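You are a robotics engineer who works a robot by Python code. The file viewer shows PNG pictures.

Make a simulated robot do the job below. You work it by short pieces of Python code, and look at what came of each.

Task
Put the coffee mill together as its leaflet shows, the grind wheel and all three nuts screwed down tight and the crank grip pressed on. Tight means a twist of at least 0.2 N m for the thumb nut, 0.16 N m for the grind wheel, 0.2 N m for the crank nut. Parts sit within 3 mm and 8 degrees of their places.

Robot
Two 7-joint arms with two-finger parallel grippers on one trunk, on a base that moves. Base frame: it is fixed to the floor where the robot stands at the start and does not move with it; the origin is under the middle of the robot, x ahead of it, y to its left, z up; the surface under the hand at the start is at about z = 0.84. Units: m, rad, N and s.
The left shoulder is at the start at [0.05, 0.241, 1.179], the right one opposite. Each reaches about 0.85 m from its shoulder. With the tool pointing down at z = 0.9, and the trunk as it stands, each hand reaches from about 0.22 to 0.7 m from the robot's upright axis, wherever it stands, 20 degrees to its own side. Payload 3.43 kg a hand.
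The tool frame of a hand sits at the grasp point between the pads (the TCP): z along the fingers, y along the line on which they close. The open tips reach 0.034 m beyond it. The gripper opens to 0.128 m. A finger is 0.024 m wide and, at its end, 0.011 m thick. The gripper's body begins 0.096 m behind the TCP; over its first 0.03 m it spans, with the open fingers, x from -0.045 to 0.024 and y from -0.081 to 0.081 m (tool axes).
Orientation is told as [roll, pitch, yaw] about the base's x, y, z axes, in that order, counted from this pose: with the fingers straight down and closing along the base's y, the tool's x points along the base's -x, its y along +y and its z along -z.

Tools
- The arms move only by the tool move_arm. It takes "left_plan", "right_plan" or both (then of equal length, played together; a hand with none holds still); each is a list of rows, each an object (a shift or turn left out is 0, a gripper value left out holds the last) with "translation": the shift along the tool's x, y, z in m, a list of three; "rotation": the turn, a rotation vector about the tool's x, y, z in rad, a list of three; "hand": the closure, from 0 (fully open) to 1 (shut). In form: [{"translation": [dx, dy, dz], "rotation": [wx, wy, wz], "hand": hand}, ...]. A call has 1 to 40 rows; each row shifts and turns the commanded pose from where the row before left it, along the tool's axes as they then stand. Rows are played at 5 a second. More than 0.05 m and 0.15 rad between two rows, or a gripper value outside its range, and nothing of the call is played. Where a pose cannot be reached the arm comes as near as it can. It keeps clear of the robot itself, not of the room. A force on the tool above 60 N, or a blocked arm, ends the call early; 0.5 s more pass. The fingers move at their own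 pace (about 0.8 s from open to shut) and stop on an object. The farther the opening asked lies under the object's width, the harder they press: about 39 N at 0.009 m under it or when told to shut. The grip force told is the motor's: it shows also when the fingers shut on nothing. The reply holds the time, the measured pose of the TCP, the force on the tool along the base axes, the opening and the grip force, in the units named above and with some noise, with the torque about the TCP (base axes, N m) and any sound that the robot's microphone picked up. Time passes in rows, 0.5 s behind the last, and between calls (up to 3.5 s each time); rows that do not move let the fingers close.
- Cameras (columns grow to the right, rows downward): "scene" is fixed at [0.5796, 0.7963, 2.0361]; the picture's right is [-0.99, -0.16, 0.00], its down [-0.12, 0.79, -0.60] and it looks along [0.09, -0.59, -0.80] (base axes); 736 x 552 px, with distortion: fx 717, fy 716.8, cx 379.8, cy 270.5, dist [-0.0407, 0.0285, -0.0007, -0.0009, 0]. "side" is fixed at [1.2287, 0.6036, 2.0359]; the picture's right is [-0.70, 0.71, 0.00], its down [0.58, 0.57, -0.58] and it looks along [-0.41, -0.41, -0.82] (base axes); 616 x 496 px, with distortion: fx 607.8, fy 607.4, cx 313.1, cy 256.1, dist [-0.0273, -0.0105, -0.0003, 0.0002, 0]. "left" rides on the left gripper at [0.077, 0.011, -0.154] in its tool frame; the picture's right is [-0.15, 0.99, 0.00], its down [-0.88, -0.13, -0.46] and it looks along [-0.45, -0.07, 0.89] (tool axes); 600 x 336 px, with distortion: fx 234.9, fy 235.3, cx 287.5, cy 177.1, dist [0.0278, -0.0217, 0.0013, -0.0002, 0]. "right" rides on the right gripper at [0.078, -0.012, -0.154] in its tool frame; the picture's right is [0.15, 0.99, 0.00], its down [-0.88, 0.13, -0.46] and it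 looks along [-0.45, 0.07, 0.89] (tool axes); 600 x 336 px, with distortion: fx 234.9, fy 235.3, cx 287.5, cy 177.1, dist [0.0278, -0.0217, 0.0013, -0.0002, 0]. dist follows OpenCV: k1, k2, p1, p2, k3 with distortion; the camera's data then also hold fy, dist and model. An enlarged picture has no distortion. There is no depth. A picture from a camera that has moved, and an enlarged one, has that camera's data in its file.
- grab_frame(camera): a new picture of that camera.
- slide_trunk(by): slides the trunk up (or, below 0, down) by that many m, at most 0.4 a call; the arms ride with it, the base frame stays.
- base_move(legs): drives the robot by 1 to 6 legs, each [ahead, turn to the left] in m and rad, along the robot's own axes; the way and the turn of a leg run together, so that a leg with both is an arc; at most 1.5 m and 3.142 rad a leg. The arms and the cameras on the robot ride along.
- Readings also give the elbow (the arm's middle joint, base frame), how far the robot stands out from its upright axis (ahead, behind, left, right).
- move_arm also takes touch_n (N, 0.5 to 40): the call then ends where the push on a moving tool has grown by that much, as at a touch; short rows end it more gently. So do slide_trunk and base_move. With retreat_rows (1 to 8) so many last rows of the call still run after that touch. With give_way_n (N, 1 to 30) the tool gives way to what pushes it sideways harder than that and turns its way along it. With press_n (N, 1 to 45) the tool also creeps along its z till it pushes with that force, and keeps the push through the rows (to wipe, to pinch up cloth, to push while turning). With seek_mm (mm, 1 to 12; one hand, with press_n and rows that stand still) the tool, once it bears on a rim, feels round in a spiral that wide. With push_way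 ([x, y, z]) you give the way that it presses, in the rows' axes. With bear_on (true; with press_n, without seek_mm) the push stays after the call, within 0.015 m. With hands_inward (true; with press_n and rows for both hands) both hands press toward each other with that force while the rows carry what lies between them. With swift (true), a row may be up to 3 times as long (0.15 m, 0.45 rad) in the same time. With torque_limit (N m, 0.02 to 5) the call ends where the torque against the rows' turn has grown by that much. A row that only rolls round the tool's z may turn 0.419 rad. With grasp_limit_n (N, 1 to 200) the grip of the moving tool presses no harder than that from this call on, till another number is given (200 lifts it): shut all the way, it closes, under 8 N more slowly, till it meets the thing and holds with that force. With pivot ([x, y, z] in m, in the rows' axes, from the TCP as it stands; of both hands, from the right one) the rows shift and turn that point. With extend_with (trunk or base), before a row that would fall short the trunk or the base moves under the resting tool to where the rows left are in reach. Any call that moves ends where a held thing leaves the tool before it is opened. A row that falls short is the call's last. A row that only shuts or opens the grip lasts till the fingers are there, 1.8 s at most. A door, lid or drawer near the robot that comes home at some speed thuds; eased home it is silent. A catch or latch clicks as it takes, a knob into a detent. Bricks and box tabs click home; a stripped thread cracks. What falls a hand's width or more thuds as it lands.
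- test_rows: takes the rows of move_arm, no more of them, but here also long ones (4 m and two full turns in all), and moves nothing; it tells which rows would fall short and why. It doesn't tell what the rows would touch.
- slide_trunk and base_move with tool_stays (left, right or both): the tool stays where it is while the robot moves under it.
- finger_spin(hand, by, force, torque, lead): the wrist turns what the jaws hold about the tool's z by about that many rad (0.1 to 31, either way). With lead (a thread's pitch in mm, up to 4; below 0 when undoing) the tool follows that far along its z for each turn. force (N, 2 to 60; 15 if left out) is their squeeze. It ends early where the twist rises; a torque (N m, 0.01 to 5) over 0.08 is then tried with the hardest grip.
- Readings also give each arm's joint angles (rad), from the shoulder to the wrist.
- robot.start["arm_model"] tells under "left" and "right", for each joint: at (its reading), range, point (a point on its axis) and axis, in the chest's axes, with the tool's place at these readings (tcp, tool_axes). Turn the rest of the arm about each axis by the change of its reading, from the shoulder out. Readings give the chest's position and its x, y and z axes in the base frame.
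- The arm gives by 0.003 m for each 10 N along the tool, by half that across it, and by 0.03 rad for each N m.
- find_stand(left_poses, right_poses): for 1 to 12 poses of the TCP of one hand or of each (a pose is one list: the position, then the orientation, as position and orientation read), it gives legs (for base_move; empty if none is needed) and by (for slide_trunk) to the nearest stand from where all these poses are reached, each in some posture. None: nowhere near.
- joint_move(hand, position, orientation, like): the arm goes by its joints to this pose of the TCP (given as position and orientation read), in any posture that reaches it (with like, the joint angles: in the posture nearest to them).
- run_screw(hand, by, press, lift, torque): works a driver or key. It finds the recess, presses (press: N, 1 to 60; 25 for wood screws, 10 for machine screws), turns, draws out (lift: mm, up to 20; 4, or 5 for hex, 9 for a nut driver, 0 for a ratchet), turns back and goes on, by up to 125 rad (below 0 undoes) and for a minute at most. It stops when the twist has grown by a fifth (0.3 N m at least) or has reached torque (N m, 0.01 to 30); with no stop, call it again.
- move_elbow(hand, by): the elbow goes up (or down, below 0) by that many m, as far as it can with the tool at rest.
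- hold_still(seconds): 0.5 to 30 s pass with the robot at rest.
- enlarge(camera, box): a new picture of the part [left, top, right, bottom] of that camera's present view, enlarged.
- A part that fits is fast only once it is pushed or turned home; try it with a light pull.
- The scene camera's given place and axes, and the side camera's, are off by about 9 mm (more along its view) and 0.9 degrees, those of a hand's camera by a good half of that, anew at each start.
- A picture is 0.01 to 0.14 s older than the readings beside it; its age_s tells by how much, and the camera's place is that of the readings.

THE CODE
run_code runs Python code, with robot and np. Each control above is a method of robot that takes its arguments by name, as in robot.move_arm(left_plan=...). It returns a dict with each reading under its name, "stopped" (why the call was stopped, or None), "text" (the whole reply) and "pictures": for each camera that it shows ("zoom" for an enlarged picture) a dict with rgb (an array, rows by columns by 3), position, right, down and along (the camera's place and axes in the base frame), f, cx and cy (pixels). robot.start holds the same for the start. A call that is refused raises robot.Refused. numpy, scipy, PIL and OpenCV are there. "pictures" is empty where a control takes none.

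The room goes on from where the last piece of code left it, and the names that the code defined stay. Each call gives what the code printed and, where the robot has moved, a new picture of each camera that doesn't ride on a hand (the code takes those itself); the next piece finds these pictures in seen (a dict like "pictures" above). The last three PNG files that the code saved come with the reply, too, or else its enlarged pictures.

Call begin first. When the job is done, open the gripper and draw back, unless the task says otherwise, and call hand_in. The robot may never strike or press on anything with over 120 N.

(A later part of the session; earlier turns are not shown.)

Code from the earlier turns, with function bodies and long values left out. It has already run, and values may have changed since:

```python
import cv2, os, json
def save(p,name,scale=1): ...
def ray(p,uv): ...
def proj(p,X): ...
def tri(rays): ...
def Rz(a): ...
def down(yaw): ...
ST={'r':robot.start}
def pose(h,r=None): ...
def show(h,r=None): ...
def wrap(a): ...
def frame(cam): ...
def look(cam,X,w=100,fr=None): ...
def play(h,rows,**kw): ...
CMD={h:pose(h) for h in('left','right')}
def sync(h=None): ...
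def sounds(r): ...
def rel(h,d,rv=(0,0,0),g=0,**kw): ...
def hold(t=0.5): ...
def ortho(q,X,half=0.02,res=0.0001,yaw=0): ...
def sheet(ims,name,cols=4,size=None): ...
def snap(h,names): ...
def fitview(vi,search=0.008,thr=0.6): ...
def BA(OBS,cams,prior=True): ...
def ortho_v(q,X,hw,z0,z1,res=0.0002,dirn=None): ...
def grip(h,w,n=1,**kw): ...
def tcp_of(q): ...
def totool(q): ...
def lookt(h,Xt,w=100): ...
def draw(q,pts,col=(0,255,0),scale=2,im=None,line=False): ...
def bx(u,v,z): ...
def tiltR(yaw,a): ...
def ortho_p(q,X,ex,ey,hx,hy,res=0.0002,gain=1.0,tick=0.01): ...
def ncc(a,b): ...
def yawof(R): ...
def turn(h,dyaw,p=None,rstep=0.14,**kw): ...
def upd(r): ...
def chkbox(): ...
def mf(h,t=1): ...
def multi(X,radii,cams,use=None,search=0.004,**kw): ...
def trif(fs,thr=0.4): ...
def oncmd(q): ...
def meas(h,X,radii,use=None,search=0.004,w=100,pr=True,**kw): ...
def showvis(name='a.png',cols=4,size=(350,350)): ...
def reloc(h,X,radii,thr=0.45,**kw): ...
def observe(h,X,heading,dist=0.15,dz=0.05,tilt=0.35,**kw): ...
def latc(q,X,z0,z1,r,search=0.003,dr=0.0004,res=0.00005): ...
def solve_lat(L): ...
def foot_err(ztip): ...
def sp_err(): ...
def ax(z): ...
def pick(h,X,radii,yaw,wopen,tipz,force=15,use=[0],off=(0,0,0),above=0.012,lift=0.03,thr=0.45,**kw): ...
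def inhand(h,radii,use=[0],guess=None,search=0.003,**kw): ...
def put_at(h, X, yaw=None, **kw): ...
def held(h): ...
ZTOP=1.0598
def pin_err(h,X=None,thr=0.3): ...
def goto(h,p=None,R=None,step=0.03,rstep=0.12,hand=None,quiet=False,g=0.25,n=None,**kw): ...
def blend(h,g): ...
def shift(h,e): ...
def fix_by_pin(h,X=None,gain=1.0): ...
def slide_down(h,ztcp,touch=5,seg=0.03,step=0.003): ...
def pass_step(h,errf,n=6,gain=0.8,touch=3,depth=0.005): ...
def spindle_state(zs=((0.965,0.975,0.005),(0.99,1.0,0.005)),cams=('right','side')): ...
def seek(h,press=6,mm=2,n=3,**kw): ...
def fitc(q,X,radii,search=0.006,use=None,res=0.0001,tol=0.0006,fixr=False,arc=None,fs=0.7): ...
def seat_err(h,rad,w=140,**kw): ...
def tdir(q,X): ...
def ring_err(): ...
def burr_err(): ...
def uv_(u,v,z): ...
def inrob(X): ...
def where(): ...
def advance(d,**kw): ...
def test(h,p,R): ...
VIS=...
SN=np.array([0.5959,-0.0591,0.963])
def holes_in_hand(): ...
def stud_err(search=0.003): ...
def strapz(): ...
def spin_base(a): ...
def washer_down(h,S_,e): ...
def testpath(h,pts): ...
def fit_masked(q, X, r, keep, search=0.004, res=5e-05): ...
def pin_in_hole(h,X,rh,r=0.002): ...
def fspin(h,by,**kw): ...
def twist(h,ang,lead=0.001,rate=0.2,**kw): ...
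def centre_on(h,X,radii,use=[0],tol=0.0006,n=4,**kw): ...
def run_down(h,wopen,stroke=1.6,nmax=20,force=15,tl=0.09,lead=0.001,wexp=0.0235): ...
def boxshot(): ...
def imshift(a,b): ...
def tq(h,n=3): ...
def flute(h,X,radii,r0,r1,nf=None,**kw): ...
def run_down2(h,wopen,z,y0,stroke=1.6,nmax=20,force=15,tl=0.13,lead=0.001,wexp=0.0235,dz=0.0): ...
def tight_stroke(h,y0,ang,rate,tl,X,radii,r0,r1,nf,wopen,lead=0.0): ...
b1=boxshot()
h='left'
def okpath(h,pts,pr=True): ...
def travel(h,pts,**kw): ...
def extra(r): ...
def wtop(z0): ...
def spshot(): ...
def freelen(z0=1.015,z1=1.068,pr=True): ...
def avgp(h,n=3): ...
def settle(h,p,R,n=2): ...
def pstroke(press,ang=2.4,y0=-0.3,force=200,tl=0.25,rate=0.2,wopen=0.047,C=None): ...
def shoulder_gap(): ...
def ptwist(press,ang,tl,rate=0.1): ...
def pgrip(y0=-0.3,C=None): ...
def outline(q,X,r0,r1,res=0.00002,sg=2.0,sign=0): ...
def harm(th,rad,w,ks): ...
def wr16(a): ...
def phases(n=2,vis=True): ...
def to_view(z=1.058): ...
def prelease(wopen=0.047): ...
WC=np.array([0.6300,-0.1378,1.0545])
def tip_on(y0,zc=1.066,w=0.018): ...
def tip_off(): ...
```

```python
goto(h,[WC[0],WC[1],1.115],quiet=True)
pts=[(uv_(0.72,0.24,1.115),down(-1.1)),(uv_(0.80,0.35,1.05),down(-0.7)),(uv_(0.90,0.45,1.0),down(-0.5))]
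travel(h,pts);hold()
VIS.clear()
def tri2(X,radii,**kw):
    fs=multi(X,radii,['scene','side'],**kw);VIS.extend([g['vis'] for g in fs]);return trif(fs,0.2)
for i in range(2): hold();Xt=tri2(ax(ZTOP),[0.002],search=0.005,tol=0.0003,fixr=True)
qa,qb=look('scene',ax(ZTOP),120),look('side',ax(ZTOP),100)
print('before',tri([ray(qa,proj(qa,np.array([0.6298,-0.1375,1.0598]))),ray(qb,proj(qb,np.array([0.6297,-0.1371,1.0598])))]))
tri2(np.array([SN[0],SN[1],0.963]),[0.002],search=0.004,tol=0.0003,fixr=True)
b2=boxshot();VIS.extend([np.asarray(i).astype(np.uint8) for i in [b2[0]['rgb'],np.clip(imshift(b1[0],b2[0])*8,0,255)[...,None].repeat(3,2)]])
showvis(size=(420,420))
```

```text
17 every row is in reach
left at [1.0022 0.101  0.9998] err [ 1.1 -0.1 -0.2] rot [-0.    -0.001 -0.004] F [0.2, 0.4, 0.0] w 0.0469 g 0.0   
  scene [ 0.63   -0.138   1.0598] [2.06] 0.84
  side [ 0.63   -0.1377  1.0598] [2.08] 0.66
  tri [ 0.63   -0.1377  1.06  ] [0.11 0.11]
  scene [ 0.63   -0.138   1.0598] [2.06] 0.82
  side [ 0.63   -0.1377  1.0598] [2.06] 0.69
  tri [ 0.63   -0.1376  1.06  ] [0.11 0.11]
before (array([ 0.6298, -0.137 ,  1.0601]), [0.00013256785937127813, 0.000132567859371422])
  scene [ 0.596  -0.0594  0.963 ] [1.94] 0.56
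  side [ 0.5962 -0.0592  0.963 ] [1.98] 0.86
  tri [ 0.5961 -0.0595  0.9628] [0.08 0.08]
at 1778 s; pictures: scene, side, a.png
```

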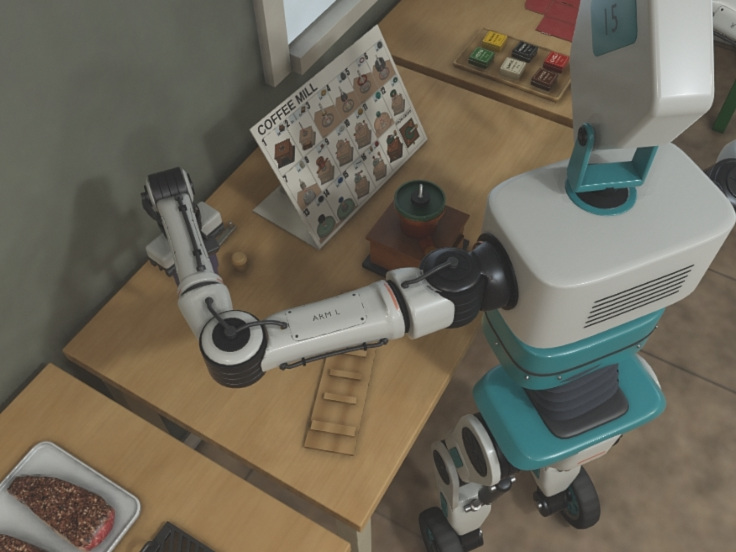

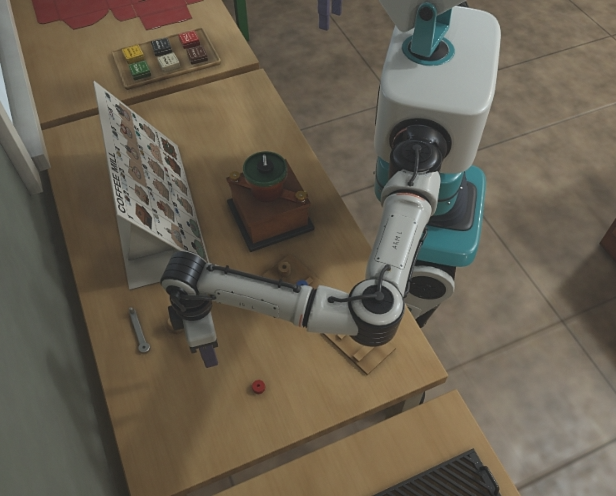

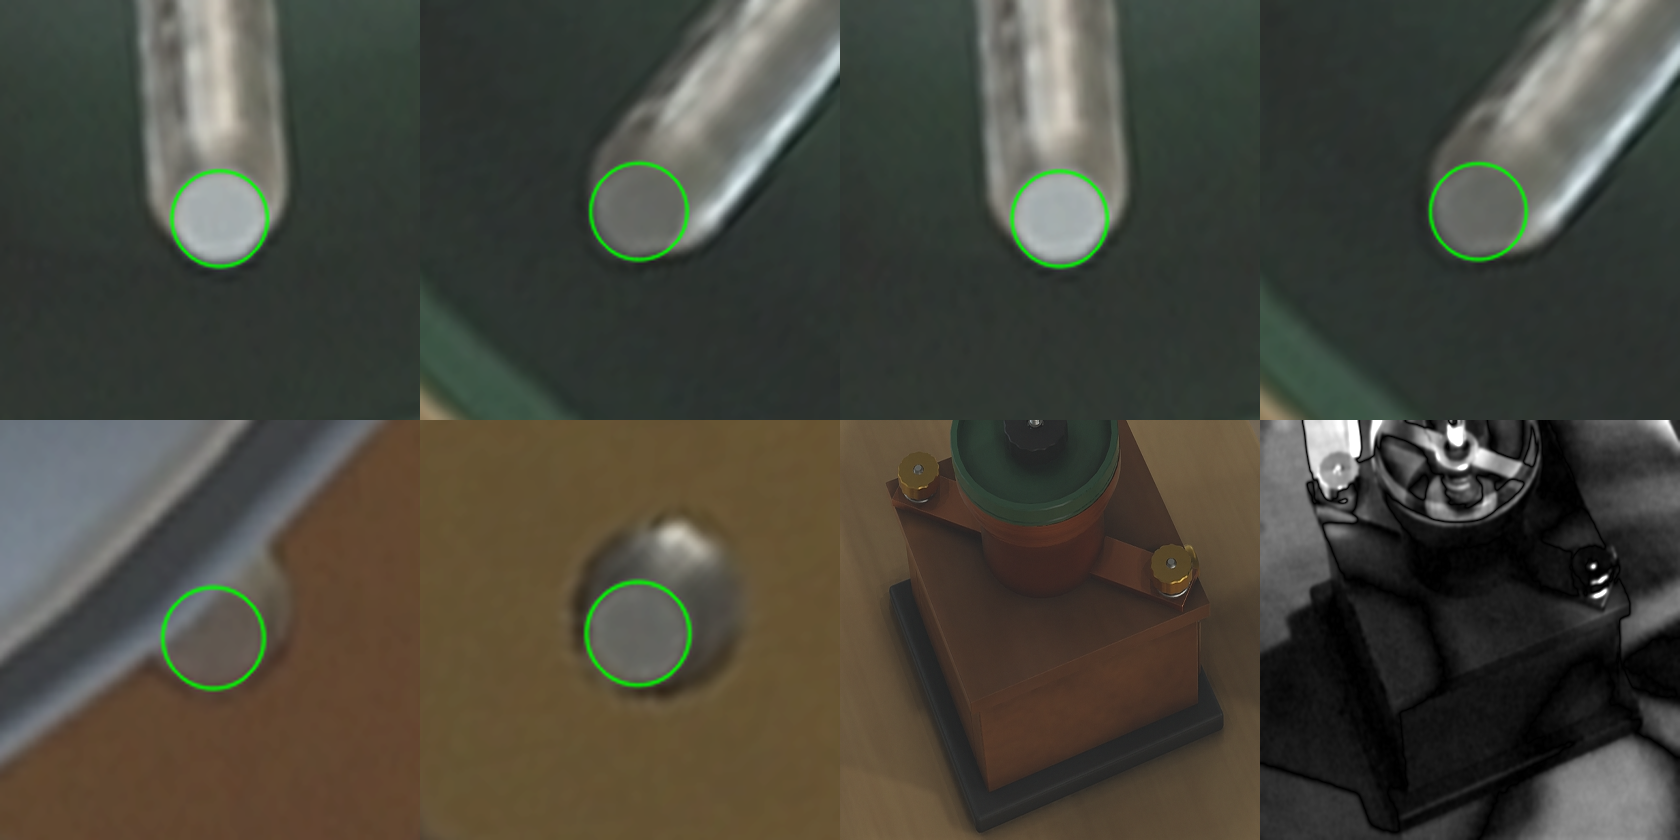

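```python
pts=[(uv_(0.80,0.35,1.06),down(-0.7)),(uv_(0.72,0.24,1.115),down(-1.1)),(np.array([WC[0],WC[1],1.115]),down(-1.1))]
assert travel(h,pts);hold()
goto(h,[WC[0],WC[1],1.075],g=0.3,quiet=True)
def ph1():
    p,R=pose(h);keep=CMD[h];CMD[h]=(np.array([WC[0],WC[1],p[2]]),down(yawof(R)))
    q=oncmd(look(h,ax(1.04),100));CMD[h]=keep
    fp=fitc(q,ax(ZTOP),[0.002],search=0.006,tol=0.0003,fixr=True)
    fs=fitc(q,np.array([*fp['X'][:2],1.0295]),[0.004,0.0052],use=[0],search=0.003,tol=0.0003)
    d=(fp['X']-q['position']);a0=np.arctan2(d[1],d[0])
    th,rad,g,im2=outline(q,fs['X'],0.0035,0.0045,sign=-1)
    w=((np.abs(wrap(th-a0))>1.1)&(g>0.3*np.median(g))).astype(float);sh=harm(th,rad,w,[16])[0]
    th,rad,g,im3=outline(q,fs['X'],0.00475,0.0058,sg=4,sign=1);w=((np.abs(wrap(th-a0))>0.8)&(g>0.3*np.median(g))).astype(float);ho=harm(th,rad,w,[16])[0]
    VIS.append(np.clip(cv2.resize(im3,(400,400))*2.2,0,255).astype(np.uint8)[...,None].repeat(3,2))
    return sh[2],ho[2],wr16(ho[2]-sh[2]),round(sh[1]*1e6),round(ho[1]*1e6)
TR={'rel':0.0,'last':None}
def track(N,da,n,rate=0.075):
    for i in range(n):
        if da: r,a=twist(h,da,0.0,rate=rate,press_n=N,bear_on=True)
        else: r=play(h,[{}]*5,press_n=N,bear_on=True)
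        s,w,rl,A1,A2=ph1()
        if TR['last'] is not None:
            mid=-da/2;dr=wr16(rl-TR['last'][2]-mid)+mid;dw=wr16(w-TR['last'][1]+da)-da;TR['rel']+=dr
        else: dr=dw=0
        TR['last']=(s,w,rl)
        print('N',N,'hand %.2f'%-da,'wheel %.3f'%dw,'dREL %.3f'%dr,'sum %.3f'%TR['rel'],'REL %.3f'%rl,A1,A2,'T',r[h+'_torque'],'F',r[h+'_contact_force'],r[h+'_position'],r['stopped'] or '',extra(r) or '')
        if r['stopped'] or np.hypot(*r[h+'_contact_force'][:2])>8: return False
    return True
VIS.clear();tip_on(-2.2,w=0.02)
track(45,0,1);track(45,-0.2,4)
showvis(cols=5,size=(350,350))
```

```text
17 every row is in reach
left at [ 0.6298 -0.1366  1.1145] err [-0.2  1.2 -0.5] rot [-0.002 -0.001 -0.001] F [0.2, -0.1, 0.6] w 0.0469 g 0.1   
left at [ 0.629  -0.1394  1.0616] err [-1.1 -1.7  4.1] rot [ 0.     0.    -0.001] F [-0.7, 0.0, 0.9] w 0.0197 g 0.5 STOP stopped in row 7 (left hand): the force on the tool changed by as much as w 
 touch [0.629, -0.1394, 1.0616] 0.0197
N 45 hand 0.00 wheel 0.000 dREL 0.000 sum 0.000 REL 0.134 30 71 T [0.54, -0.07, 0.02] F [0.5, 3.3, 44.8] [0.6286, -0.1404, 1.0618]  
N 45 hand 0.20 wheel 0.183 dREL -0.010 sum -0.010 REL 0.124 32 60 T [0.47, -0.06, -0.06] F [2.1, 2.1, 43.8] [0.6281, -0.1401, 1.0618]  
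N 45 hand 0.20 wheel 0.186 dREL 0.000 sum -0.010 REL 0.124 29 100 T [0.5, -0.16, -0.15] F [2.1, 2.7, 45.0] [0.6285, -0.1403, 1.0618]  
N 45 hand 0.20 wheel 0.186 dREL -0.029 sum -0.039 REL 0.095 34 60 T [0.47, -0.13, -0.11] F [0.0, 3.0, 43.5] [0.6296, -0.1399, 1.0618]  
N 45 hand 0.20 wheel 0.215 dREL 0.017 sum -0.022 REL 0.112 26 84 T [0.32, -0.22, -0.17] F [2.0, 1.6, 44.9] [0.6293, -0.1396, 1.0618]
at 1801 s; pictures: scene, side, a.png
```

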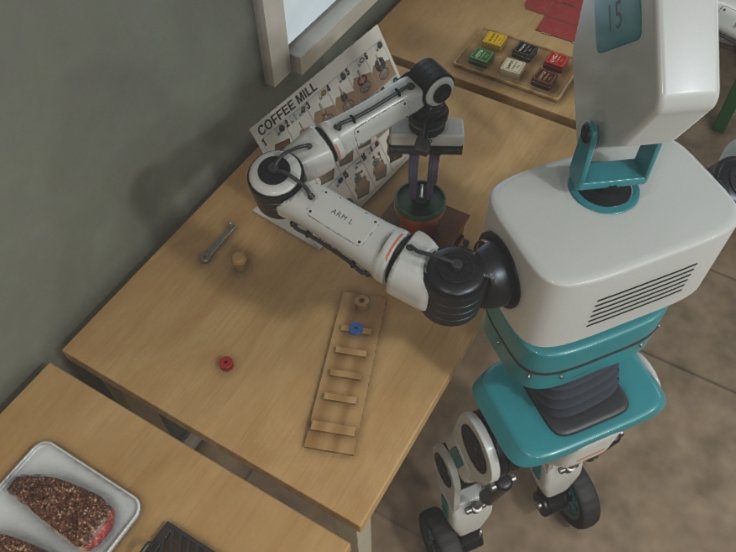

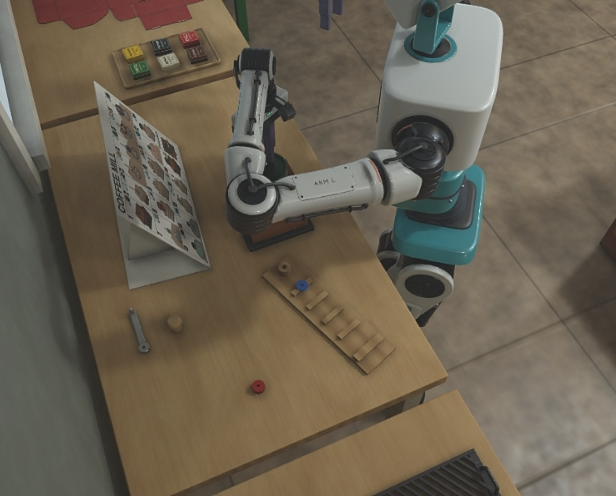

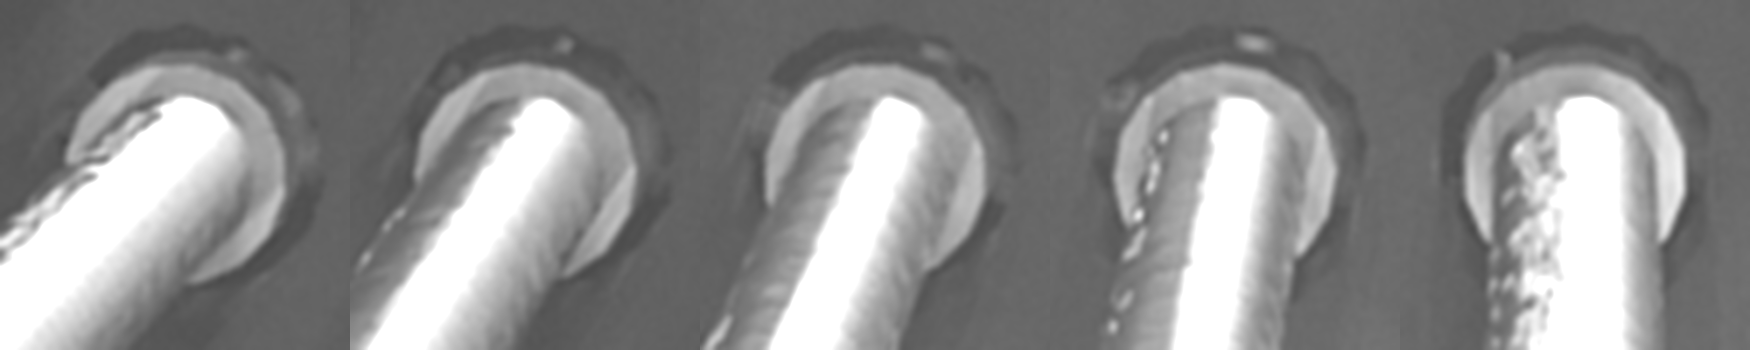

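```python
tip_off();sync()
goto(h,[WC[0],WC[1],1.115],down(-1.1));show('right');print(ST['r']['right_joint angles'],ST['r']['trunk travel left (down, up)'])
def Rside(psi,beta): return tiltR(psi,np.pi/2-beta)@Rz(np.pi)
psi,beta=0.55,0.26
RS=Rside(psi,beta);print(np.round(RS,2))
PS=ax(1.0314)-RS[:,2]*0.023
pR=CMD['right'][0]
pre=PS-0.10*np.array([np.cos(psi),np.sin(psi),0])+[0,0,0.05];print(PS,pre)
pts=[([0.36,-0.33,1.08],down(-1.9)),([0.42,-0.30,1.06],down(psi-np.pi)),([0.47,-0.25,1.08],Rside(psi,0.9)),(pre,RS),(PS+[0,0,0.03],RS),(PS,RS)]
okpath('right',pts)
```

```text
left at [ 0.6279 -0.1382  1.1149] err [-2.1 -0.4 -0.1] rot [-0.001 -0.002 -0.006] F [-0.1, 0.0, -0.5] w 0.0469 g 0.0   
right p [ 0.2388 -0.3129  1.1571] o [ 0.002  0.    -1.26 ] F [0.1, 0.1, 0.9] T [0.0, 0.01, -0.01] w 0.0598 g 0.1 stop None
[2.025, 1.208, -1.459, 2.122, -1.131, 1.927, -1.908] [-0.391, 0.01]
[[ 0.22  0.52  0.82]
 [ 0.13 -0.85  0.51]
 [ 0.97  0.   -0.26]]
[ 0.6107 -0.1492  1.0373] [ 0.5254 -0.2015  1.0873]
29 every row is in reach
at 1806 s; pictures: scene, side
```

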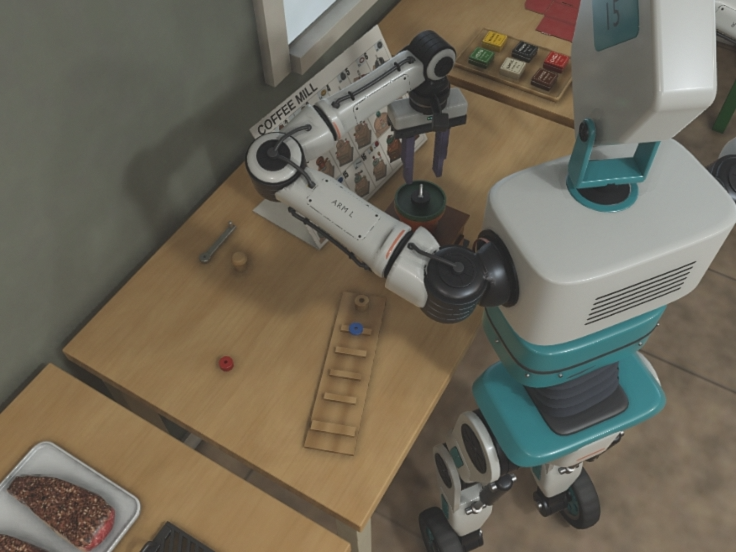

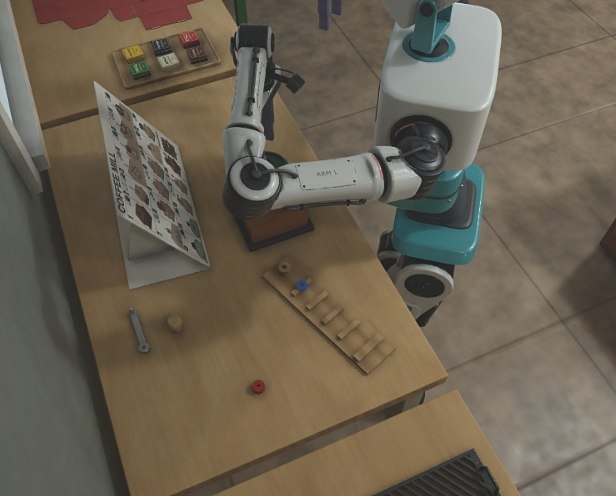

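```python
grip('right',0.052)
pre=PS-0.09*np.array([np.cos(psi),np.sin(psi),0])+[0,0,0.02]
pts=[([0.36,-0.33,1.08],down(-1.9)),([0.42,-0.30,1.06],down(psi-np.pi)),([0.47,-0.25,1.07],Rside(psi,0.9)),(pre,RS)]
print(travel('right',pts));hold();print(ST['r']['right_joint angles'],ST['r']['right_elbow']);show('left')
save(frame('right'),'r.png',2);q=look('right',ax(1.025),100);save(q,'b.png',2)
```

```text
24 every row is in reach
right at [ 0.5329 -0.1964  1.059 ] err [-1.  -0.1  1.7] rot [-0.005  0.003 -0.002] F [0.5, 0.9, 0.9] w 0.0519 g 0.0   
True
[1.075, 0.911, -1.332, 2.058, -0.876, 0.532, -1.098] [0.0389, -0.3204, 1.1269]
left p [ 0.6292 -0.1386  1.1143] o [ 0.003 -0.005 -1.108] F [0.2, -0.4, -0.9] T [0.0, -0.01, -0.01] w 0.0469 g 0.1 stop None
at 1816 s; pictures: scene, side, r.png, b.png
```

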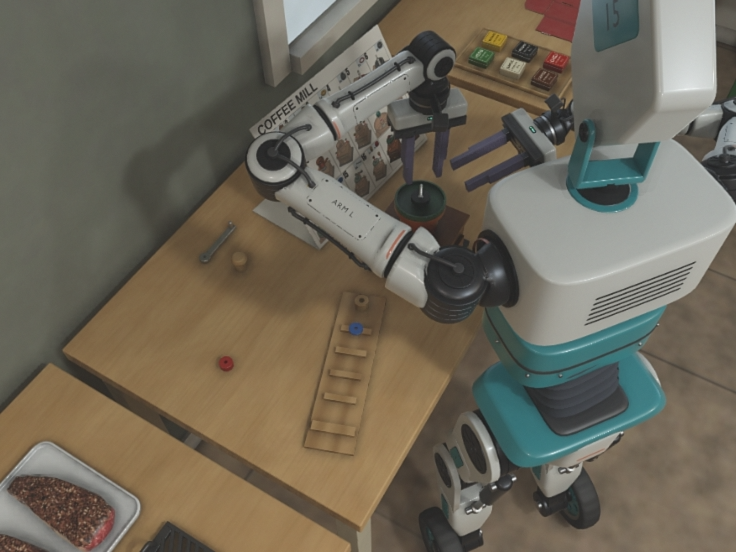

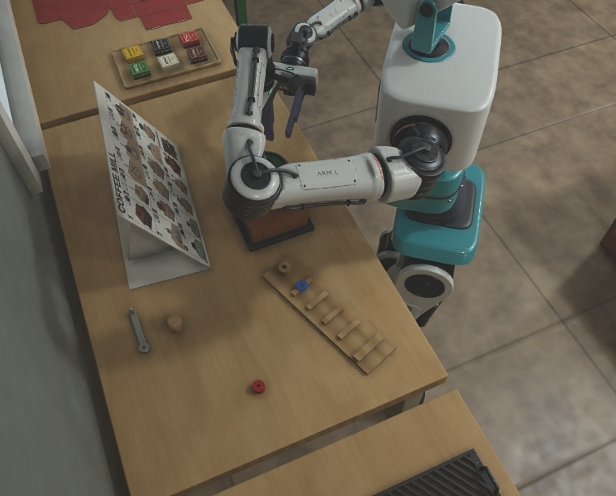

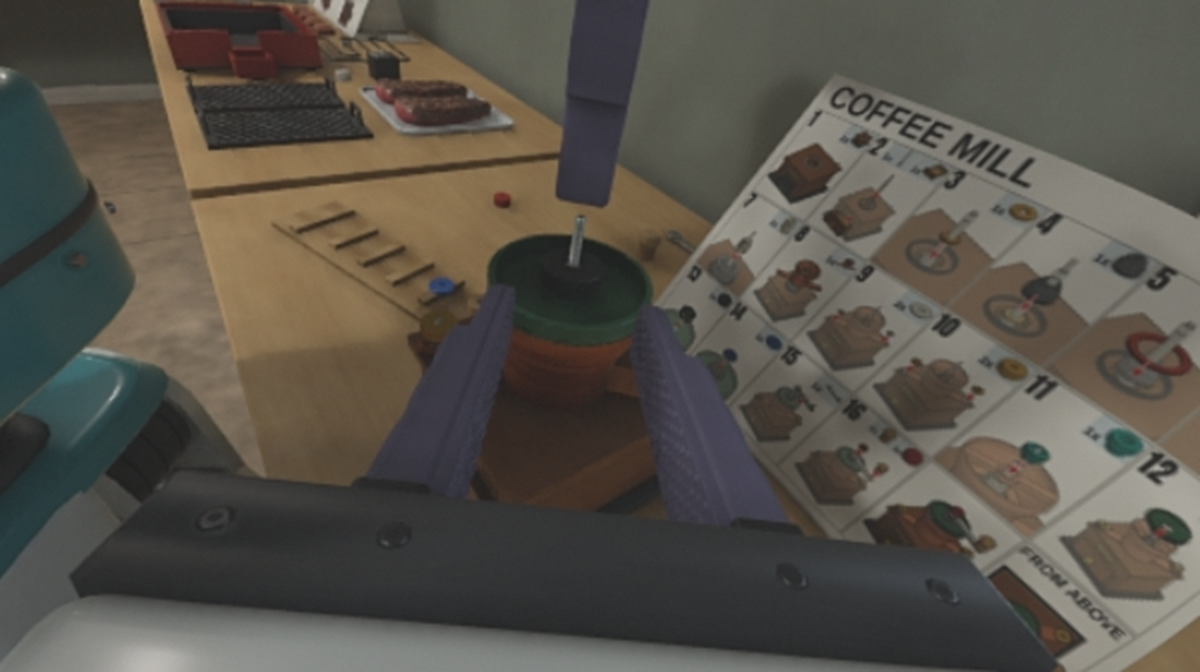

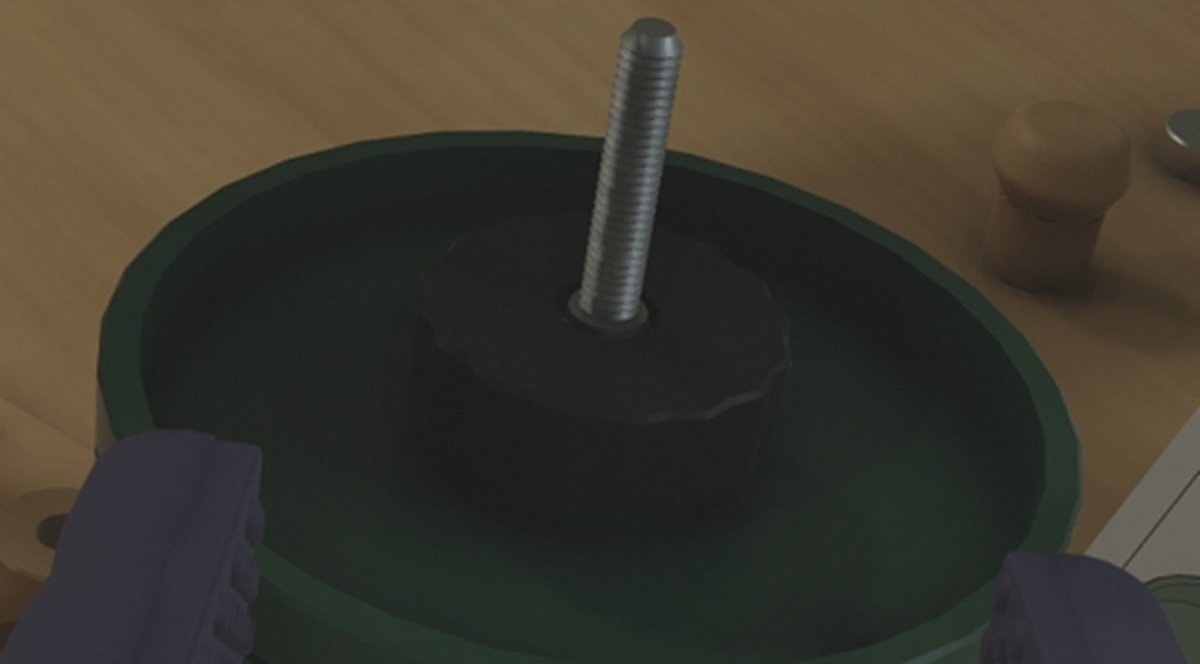

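```python
g='right'
r=goto(g,PS+[0,0,0.016],step=0.006,touch_n=3,g=0.3);hold()
assert not r['stopped']
def side_err(X,rad,**kw):
    q=oncmd(look(g,X,100));f=fitc(q,X,rad,search=0.005,**kw);VIS.append(f['vis'])
    o=q['position'];d=f['X']-o;d/=np.linalg.norm(d);e=(o+d*((X-o)@d))-X
    print('  seen-true',np.round(e*1000,2),'lateral',round(e@CMD[g][1][:,1]*1000,2),round(f['good'],2));return e,f
VIS.clear();e1,f=side_err(ax(ZTOP),[0.002],tol=0.0003,fixr=True);e2,f=side_err(ax(1.0295),[0.004,0.0187],tol=0.0008,fs=3)
VIS.append(np.asarray(look('scene',ax(1.03),80)['rgb']).astype(np.uint8));VIS.append(np.asarray(look('left',ax(1.03),200)['rgb']).astype(np.uint8))
showvis(size=(460,400))
```

```text
right at [ 0.6105 -0.1506  1.0537] err [-0.2 -1.4  0.4] rot [-0.004  0.002 -0.002] F [-0.7, -0.7, 0.2] w 0.0519 g 0.1   
  seen-true [-1.17 -1.76 -2.42] lateral 0.89 0.21
  seen-true [-0.86  0.28 -0.68] lateral -0.69 0.7
at 1821 s; pictures: scene, side, a.png
```

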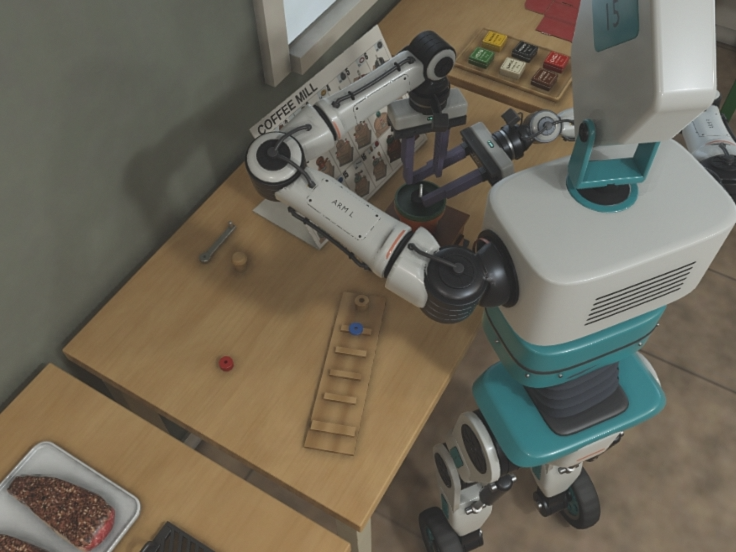

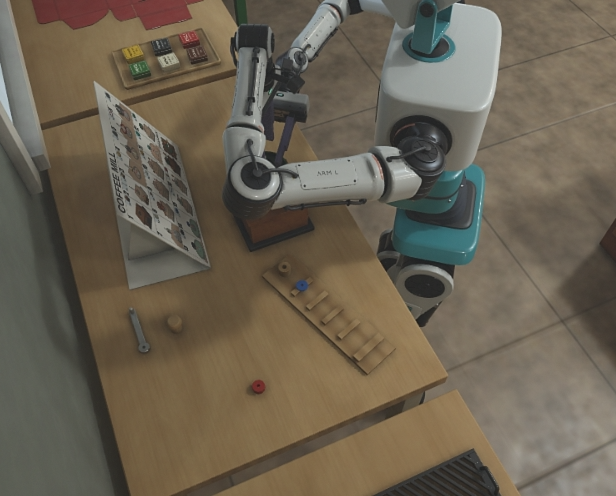

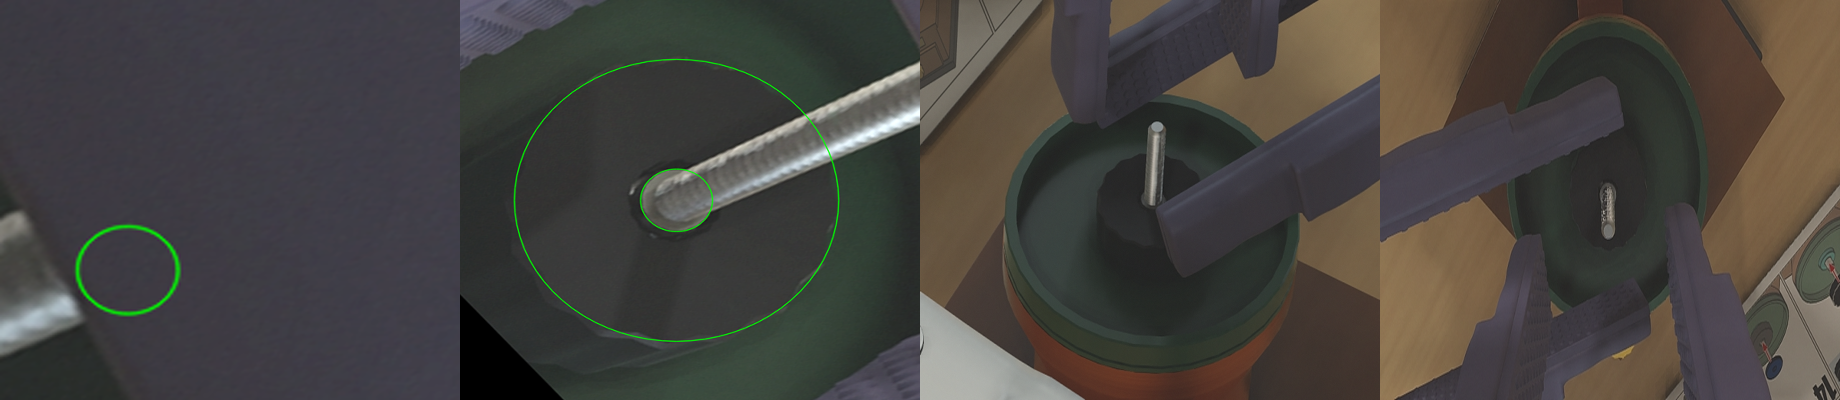

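```python
shift(g,-e2)
r=goto(g,PS+[0,0,0.0005],step=0.002,touch_n=3,g=0);hold()
assert not r['stopped']
VIS.clear();e2,f=side_err(ax(1.0295),[0.004,0.0187],tol=0.0008,fs=3)
lat=e2@CMD[g][1][:,1]
if abs(lat)>0.0005: rel(g,CMD[g][1][:,1]*lat,quiet=True)
grip(g,0,grasp_limit_n=12);hold();mf(g);grip(g,0,grasp_limit_n=200);hold();Fg=mf(g);show(g)
grip('left',0.016)
okpath('left',[(ax(1.0825),down(-1.1)),(ax(1.0825),down(-0.3)),(ax(1.0825),down(-1.9))])
VIS.append(np.asarray(look('scene',ax(1.03),80)['rgb']).astype(np.uint8));VIS.append(np.asarray(look('left',ax(1.03),200)['rgb']).astype(np.uint8));VIS.append(np.asarray(look('right',ax(1.04),160)['rgb']).astype(np.uint8))
showvis(size=(460,400))
```

```text
right at [ 0.6107 -0.1482  1.0367] err [ 0.   1.  -1.1] rot [-0.002  0.002  0.001] F [-0.4, 0.8, -0.9] w 0.0519 g 0.0   
  seen-true [-0.02 -0.94 -0.52] lateral 0.79 0.74
right mean F [0.11, 0.18, -0.01] T [0.09, 0.01, 0.02] []
right mean F [0.09, 0.06, 0.2] T [0.01, -0.01, -0.01] []
right p [ 0.6106 -0.1489  1.0365] o [ 0.001  1.306 -2.593] F [-0.1, 0.1, 0.4] T [0.01, -0.01, -0.01] w 0.0368 g 36.9 stop None
23 every row is in reach
at 1831 s; pictures: scene, side, a.png
```

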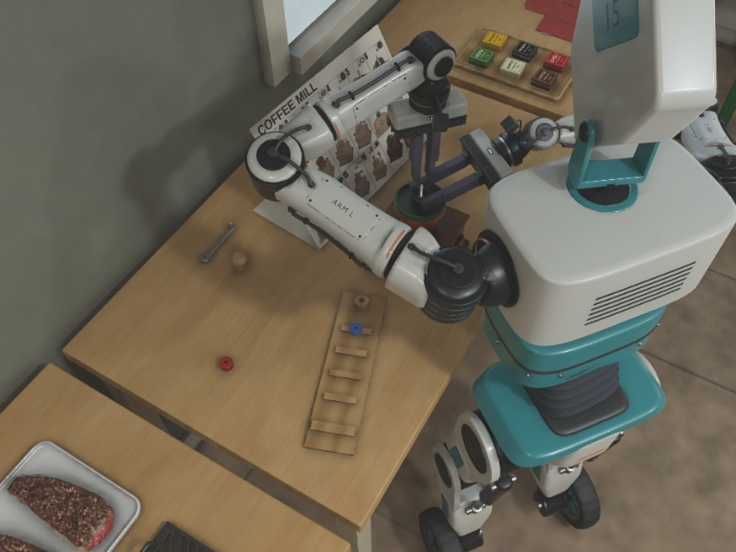

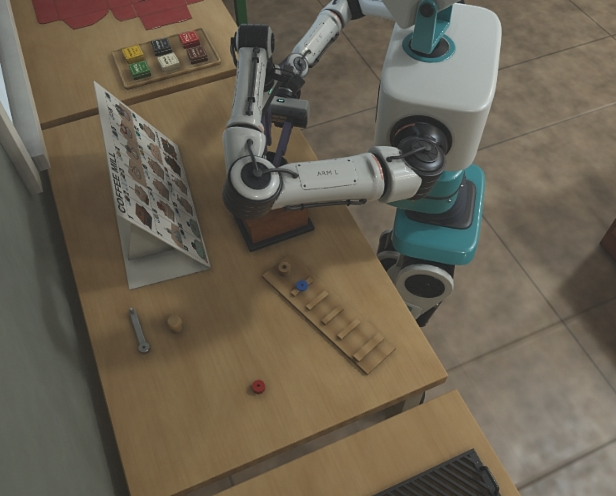

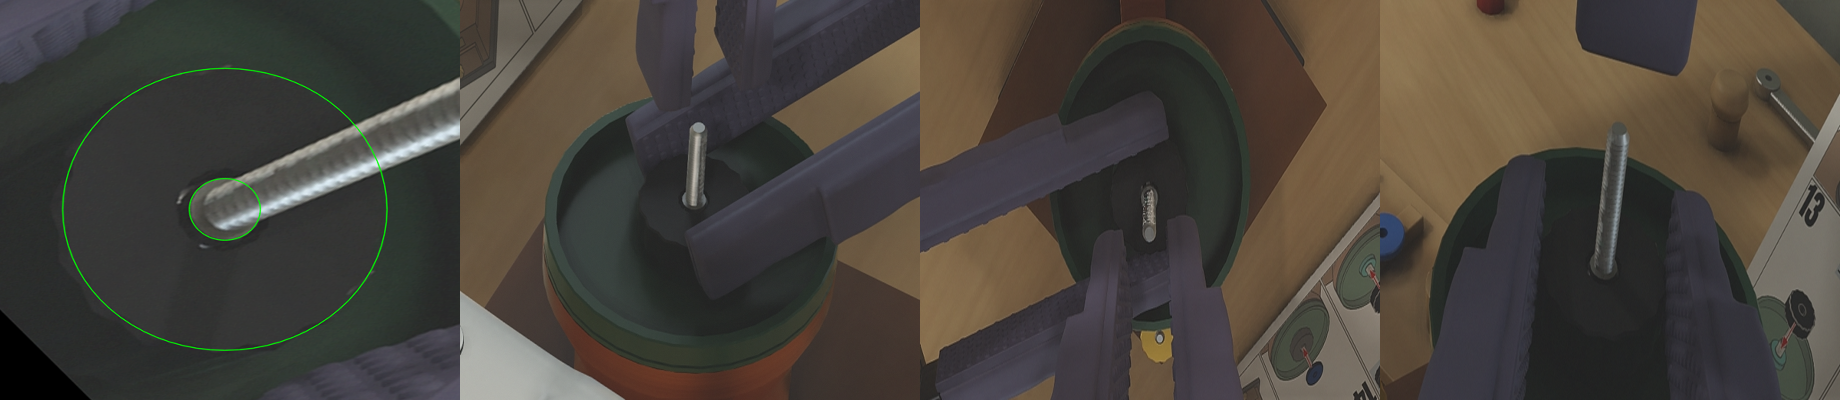

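```python
h='left'
turn(h,-2.6-yawof(CMD[h][1]),p=ax(1.10));hold()
VIS.clear()
f=centre_on(h,ax(ZTOP),[0.002],tol=0.0006,fixr=True)
r=rel(h,[0,0,1.0828-CMD[h][0][2]],step=0.002,touch_n=2.5);hold();assert not r['stopped']
f=centre_on(h,ax(ZTOP),[0.002],tol=0.0005,fixr=True)
def ph2():
    hold();q=oncmd(look(h,ax(1.04),100))
    fs=fitc(q,np.array([*CMD[h][0][:2],1.0295]),[0.004,0.0052],use=[0],search=0.003,tol=0.0003)
    d=(fs['X']-q['position']);a0=np.arctan2(d[1],d[0])
    th,rad,g_,im2=outline(q,fs['X'],0.0035,0.0045,sign=-1)
    w=((np.abs(wrap(th-a0))>1.1)&(g_>0.3*np.median(g_))).astype(float);sh=harm(th,rad,w,[16])[0]
    th,rad,g_,im3=outline(q,fs['X'],0.00475,0.0058,sg=4,sign=1);w=((np.abs(wrap(th-a0))>0.8)&(g_>0.3*np.median(g_))).astype(float);ho=harm(th,rad,w,[16])[0]
    VIS.append(np.clip(cv2.resize(im3,(400,400))*2.2,0,255).astype(np.uint8)[...,None].repeat(3,2))
    print('  spindle %.3f (%d) wheel %.3f (%d) REL %.3f'%(sh[2],sh[1]*1e6,ho[2],ho[1]*1e6,wr16(ho[2]-sh[2])));return sh[2],ho[2]
ph2();ph2()
grip(h,0,grasp_limit_n=200);hold();mf(h);show(h);show(g)
VIS.append(np.asarray(look('right',ax(1.045),120)['rgb']).astype(np.uint8))
showvis(size=(400,400))
```

```text
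left at [ 0.6292 -0.1384  1.0981] err [-0.4 -0.8 -1.9] rot [ 0.005 -0.001 -0.001] F [0.7, 0.1, 0.5] w 0.0159 g 0.0   
  tcp-part [ 1.18 -0.07] [2.16] 0.64
  tcp-part [ 0.16 -0.29] [2.15] 0.62
left at [ 0.6286 -0.1369  1.0811] err [ 0.   0.8 -1.7] rot [ 0.004 -0.001 -0.001] F [0.4, 0.1, 0.5] w 0.0159 g 0.0   
  tcp-part [-0.13  0.45] [2.13] 0.69
  spindle -0.152 (24) wheel -0.026 (95) REL 0.126
  spindle -0.142 (25) wheel -0.034 (98) REL 0.109
left mean F [0.48, -0.76, -0.15] T [-0.04, -0.04, -0.01] []
left p [ 0.6286 -0.1371  1.0814] o [-0.003  0.004 -2.601] F [0.5, -0.2, -0.3] T [-0.04, -0.04, -0.01] w 0.0042 g 39.1 stop None
right p [ 0.6105 -0.1488  1.0365] o [ 0.001  1.306 -2.592] F [-1.1, 0.4, -0.2] T [0.01, -0.02, -0.02] w 0.0368 g 37.0 stop None
at 1841 s; pictures: scene, side, a.png
```

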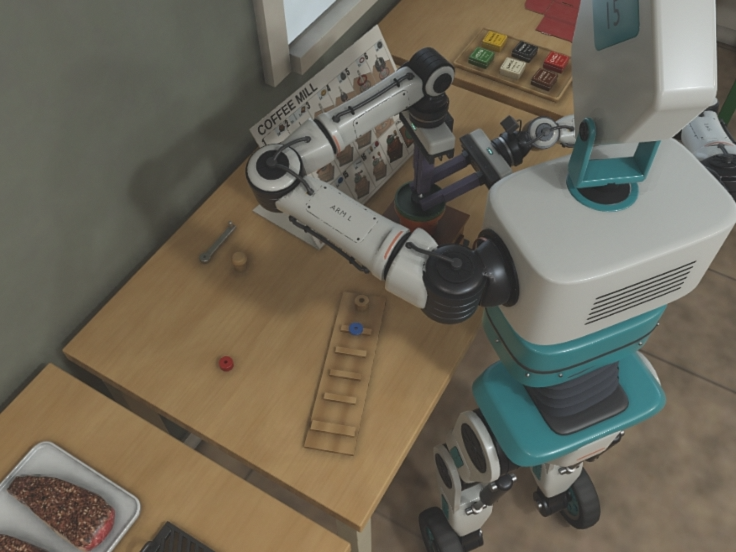

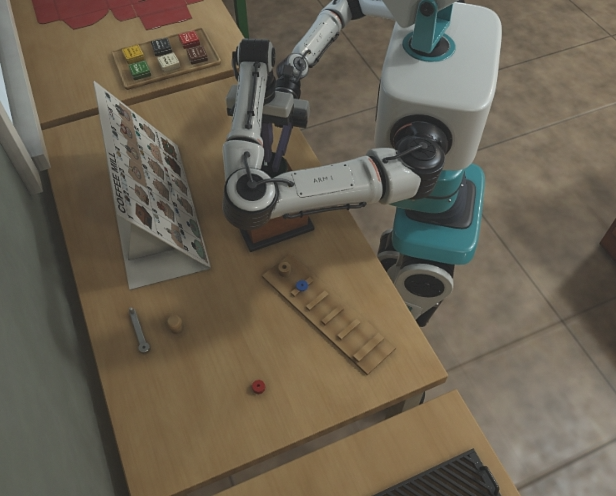

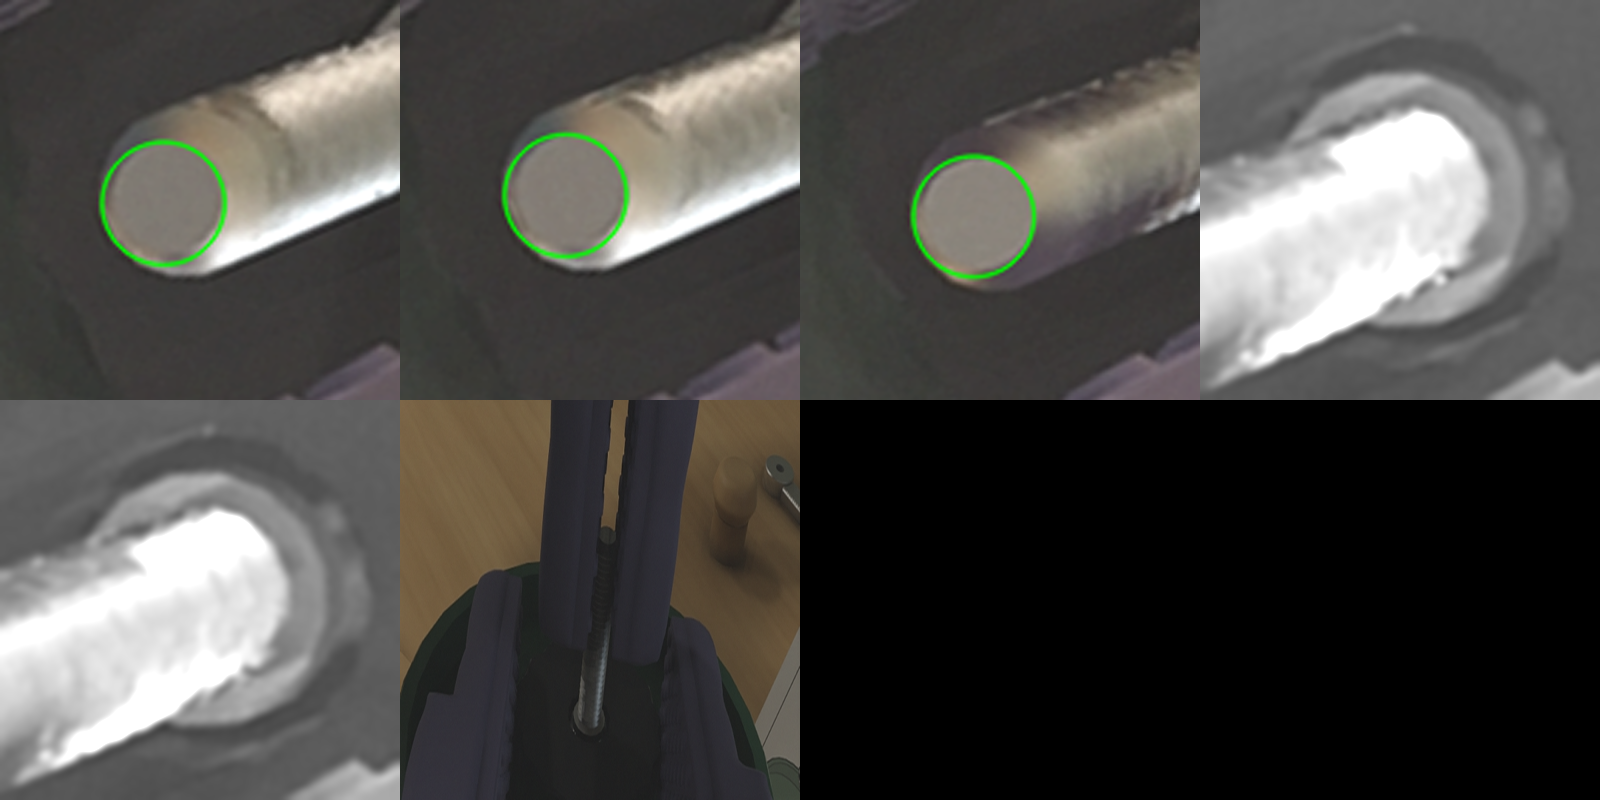

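```python
VIS.clear()
def tipstroke(ang=-0.25,rate=0.08,tl=0.3):
    grip(h,0,grasp_limit_n=200);hold()
    r,a=twist(h,ang,0.0,rate=rate,torque_limit=tl)
    print('turned',round(a,2),'TRIP' if r['stopped'] else '',extra(r) or '','TL',r['left_torque'],'TR',r['right_torque'],'FL',r['left_contact_force'],r['left_width'])
    grip(h,0.016);goto(h,None,down(-2.6),g=0,quiet=True);return ph2()
for k in range(4): tipstroke()
showvis(size=(400,400))
```

```text
turned -0.25   TL [-0.03, 0.0, -0.02] TR [0.01, -0.01, 0.01] FL [0.2, -0.7, 0.3] 0.0042
  spindle -0.143 (22) wheel -0.032 (64) REL 0.112
turned -0.25   TL [-0.04, 0.04, -0.02] TR [-0.02, 0.05, 0.02] FL [0.3, -1.2, 0.2] 0.0038
  spindle -0.143 (27) wheel -0.028 (84) REL 0.116
turned -0.25   TL [-0.01, -0.02, -0.01] TR [-0.02, -0.02, 0.05] FL [0.4, -0.4, -0.4] 0.0043
  spindle -0.168 (29) wheel -0.031 (98) REL 0.137
turned -0.25   TL [0.01, -0.02, -0.02] TR [0.01, 0.01, 0.07] FL [0.4, 0.2, 0.2] 0.0046
  spindle -0.146 (33) wheel -0.032 (76) REL 0.115
at 1859 s; pictures: scene, side, a.png
```

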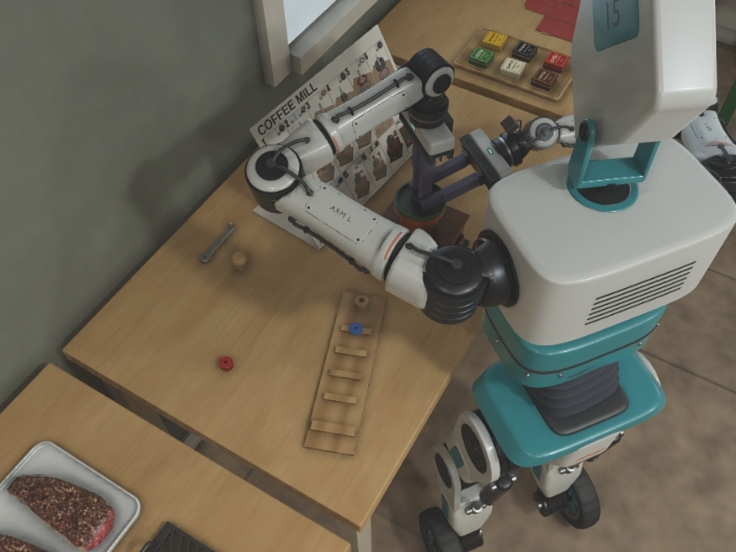

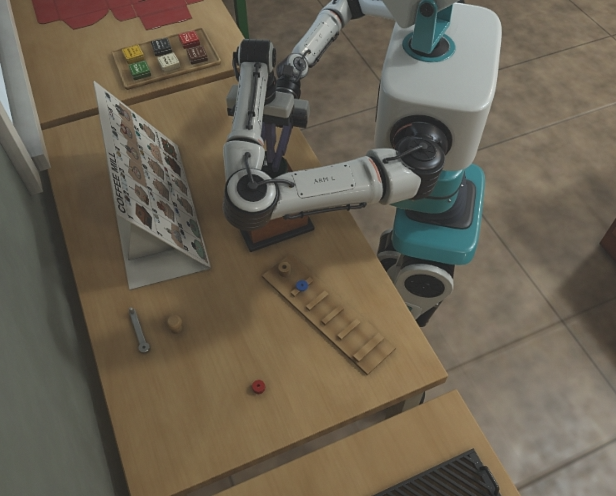

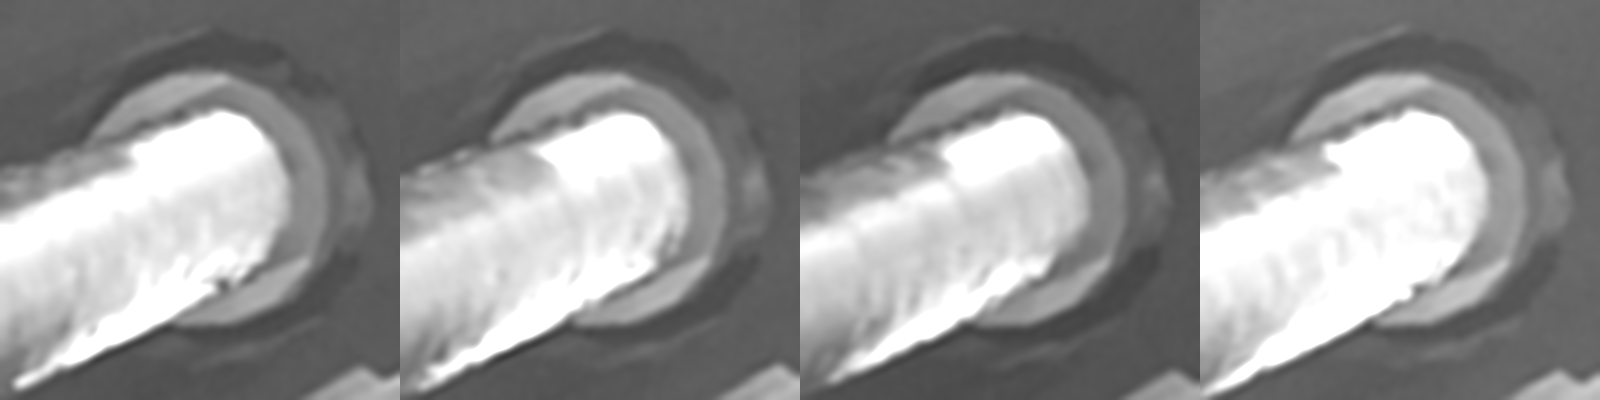

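```python
VIS.clear()
for tl in [0.06,0.09,0.12,0.15,0.18]:
    goto(h,None,down(-3.1),g=0,quiet=True);hold();C0=CMD[h][0].copy()
    grip(h,0,grasp_limit_n=200);hold()
    r,a=twist(h,-1.2,0.0,rate=0.3,torque_limit=tl)
    print('tl',tl,'turned',round(a,2),'TRIP' if r['stopped'] else '',extra(r) or '','TL',r['left_torque'],'TR',r['right_torque'],'FL',r['left_contact_force'],r['left_width'])
    grip(h,0.016);goto(h,None,down(-2.6),g=0,quiet=True);hold();centre_on(h,ax(ZTOP),[0.002],tol=0.0007,fixr=True,n=2);VIS.clear();ph2()
    if not r['stopped']: break
```

```text
tl 0.06 turned -0.46 TRIP  TL [-0.02, -0.03, 0.07] TR [0.04, 0.03, -0.04] FL [0.4, 1.1, -0.1] 0.0043
  tcp-part [0.09 0.16] [2.13] 0.7
  spindle -0.150 (28) wheel -0.027 (139) REL 0.123
tl 0.09 turned -1.2   TL [-0.02, 0.0, -0.01] TR [-0.05, 0.01, 0.06] FL [1.4, -0.2, 0.1] 0.0042
  tcp-part [-0.2  -0.34] [2.13] 0.69
  spindle -0.137 (21) wheel -0.040 (74) REL 0.097
at 1873 s; pictures: scene, side, 3184_zoom.png, 3194_zoom.png, 3197_zoom.png
```

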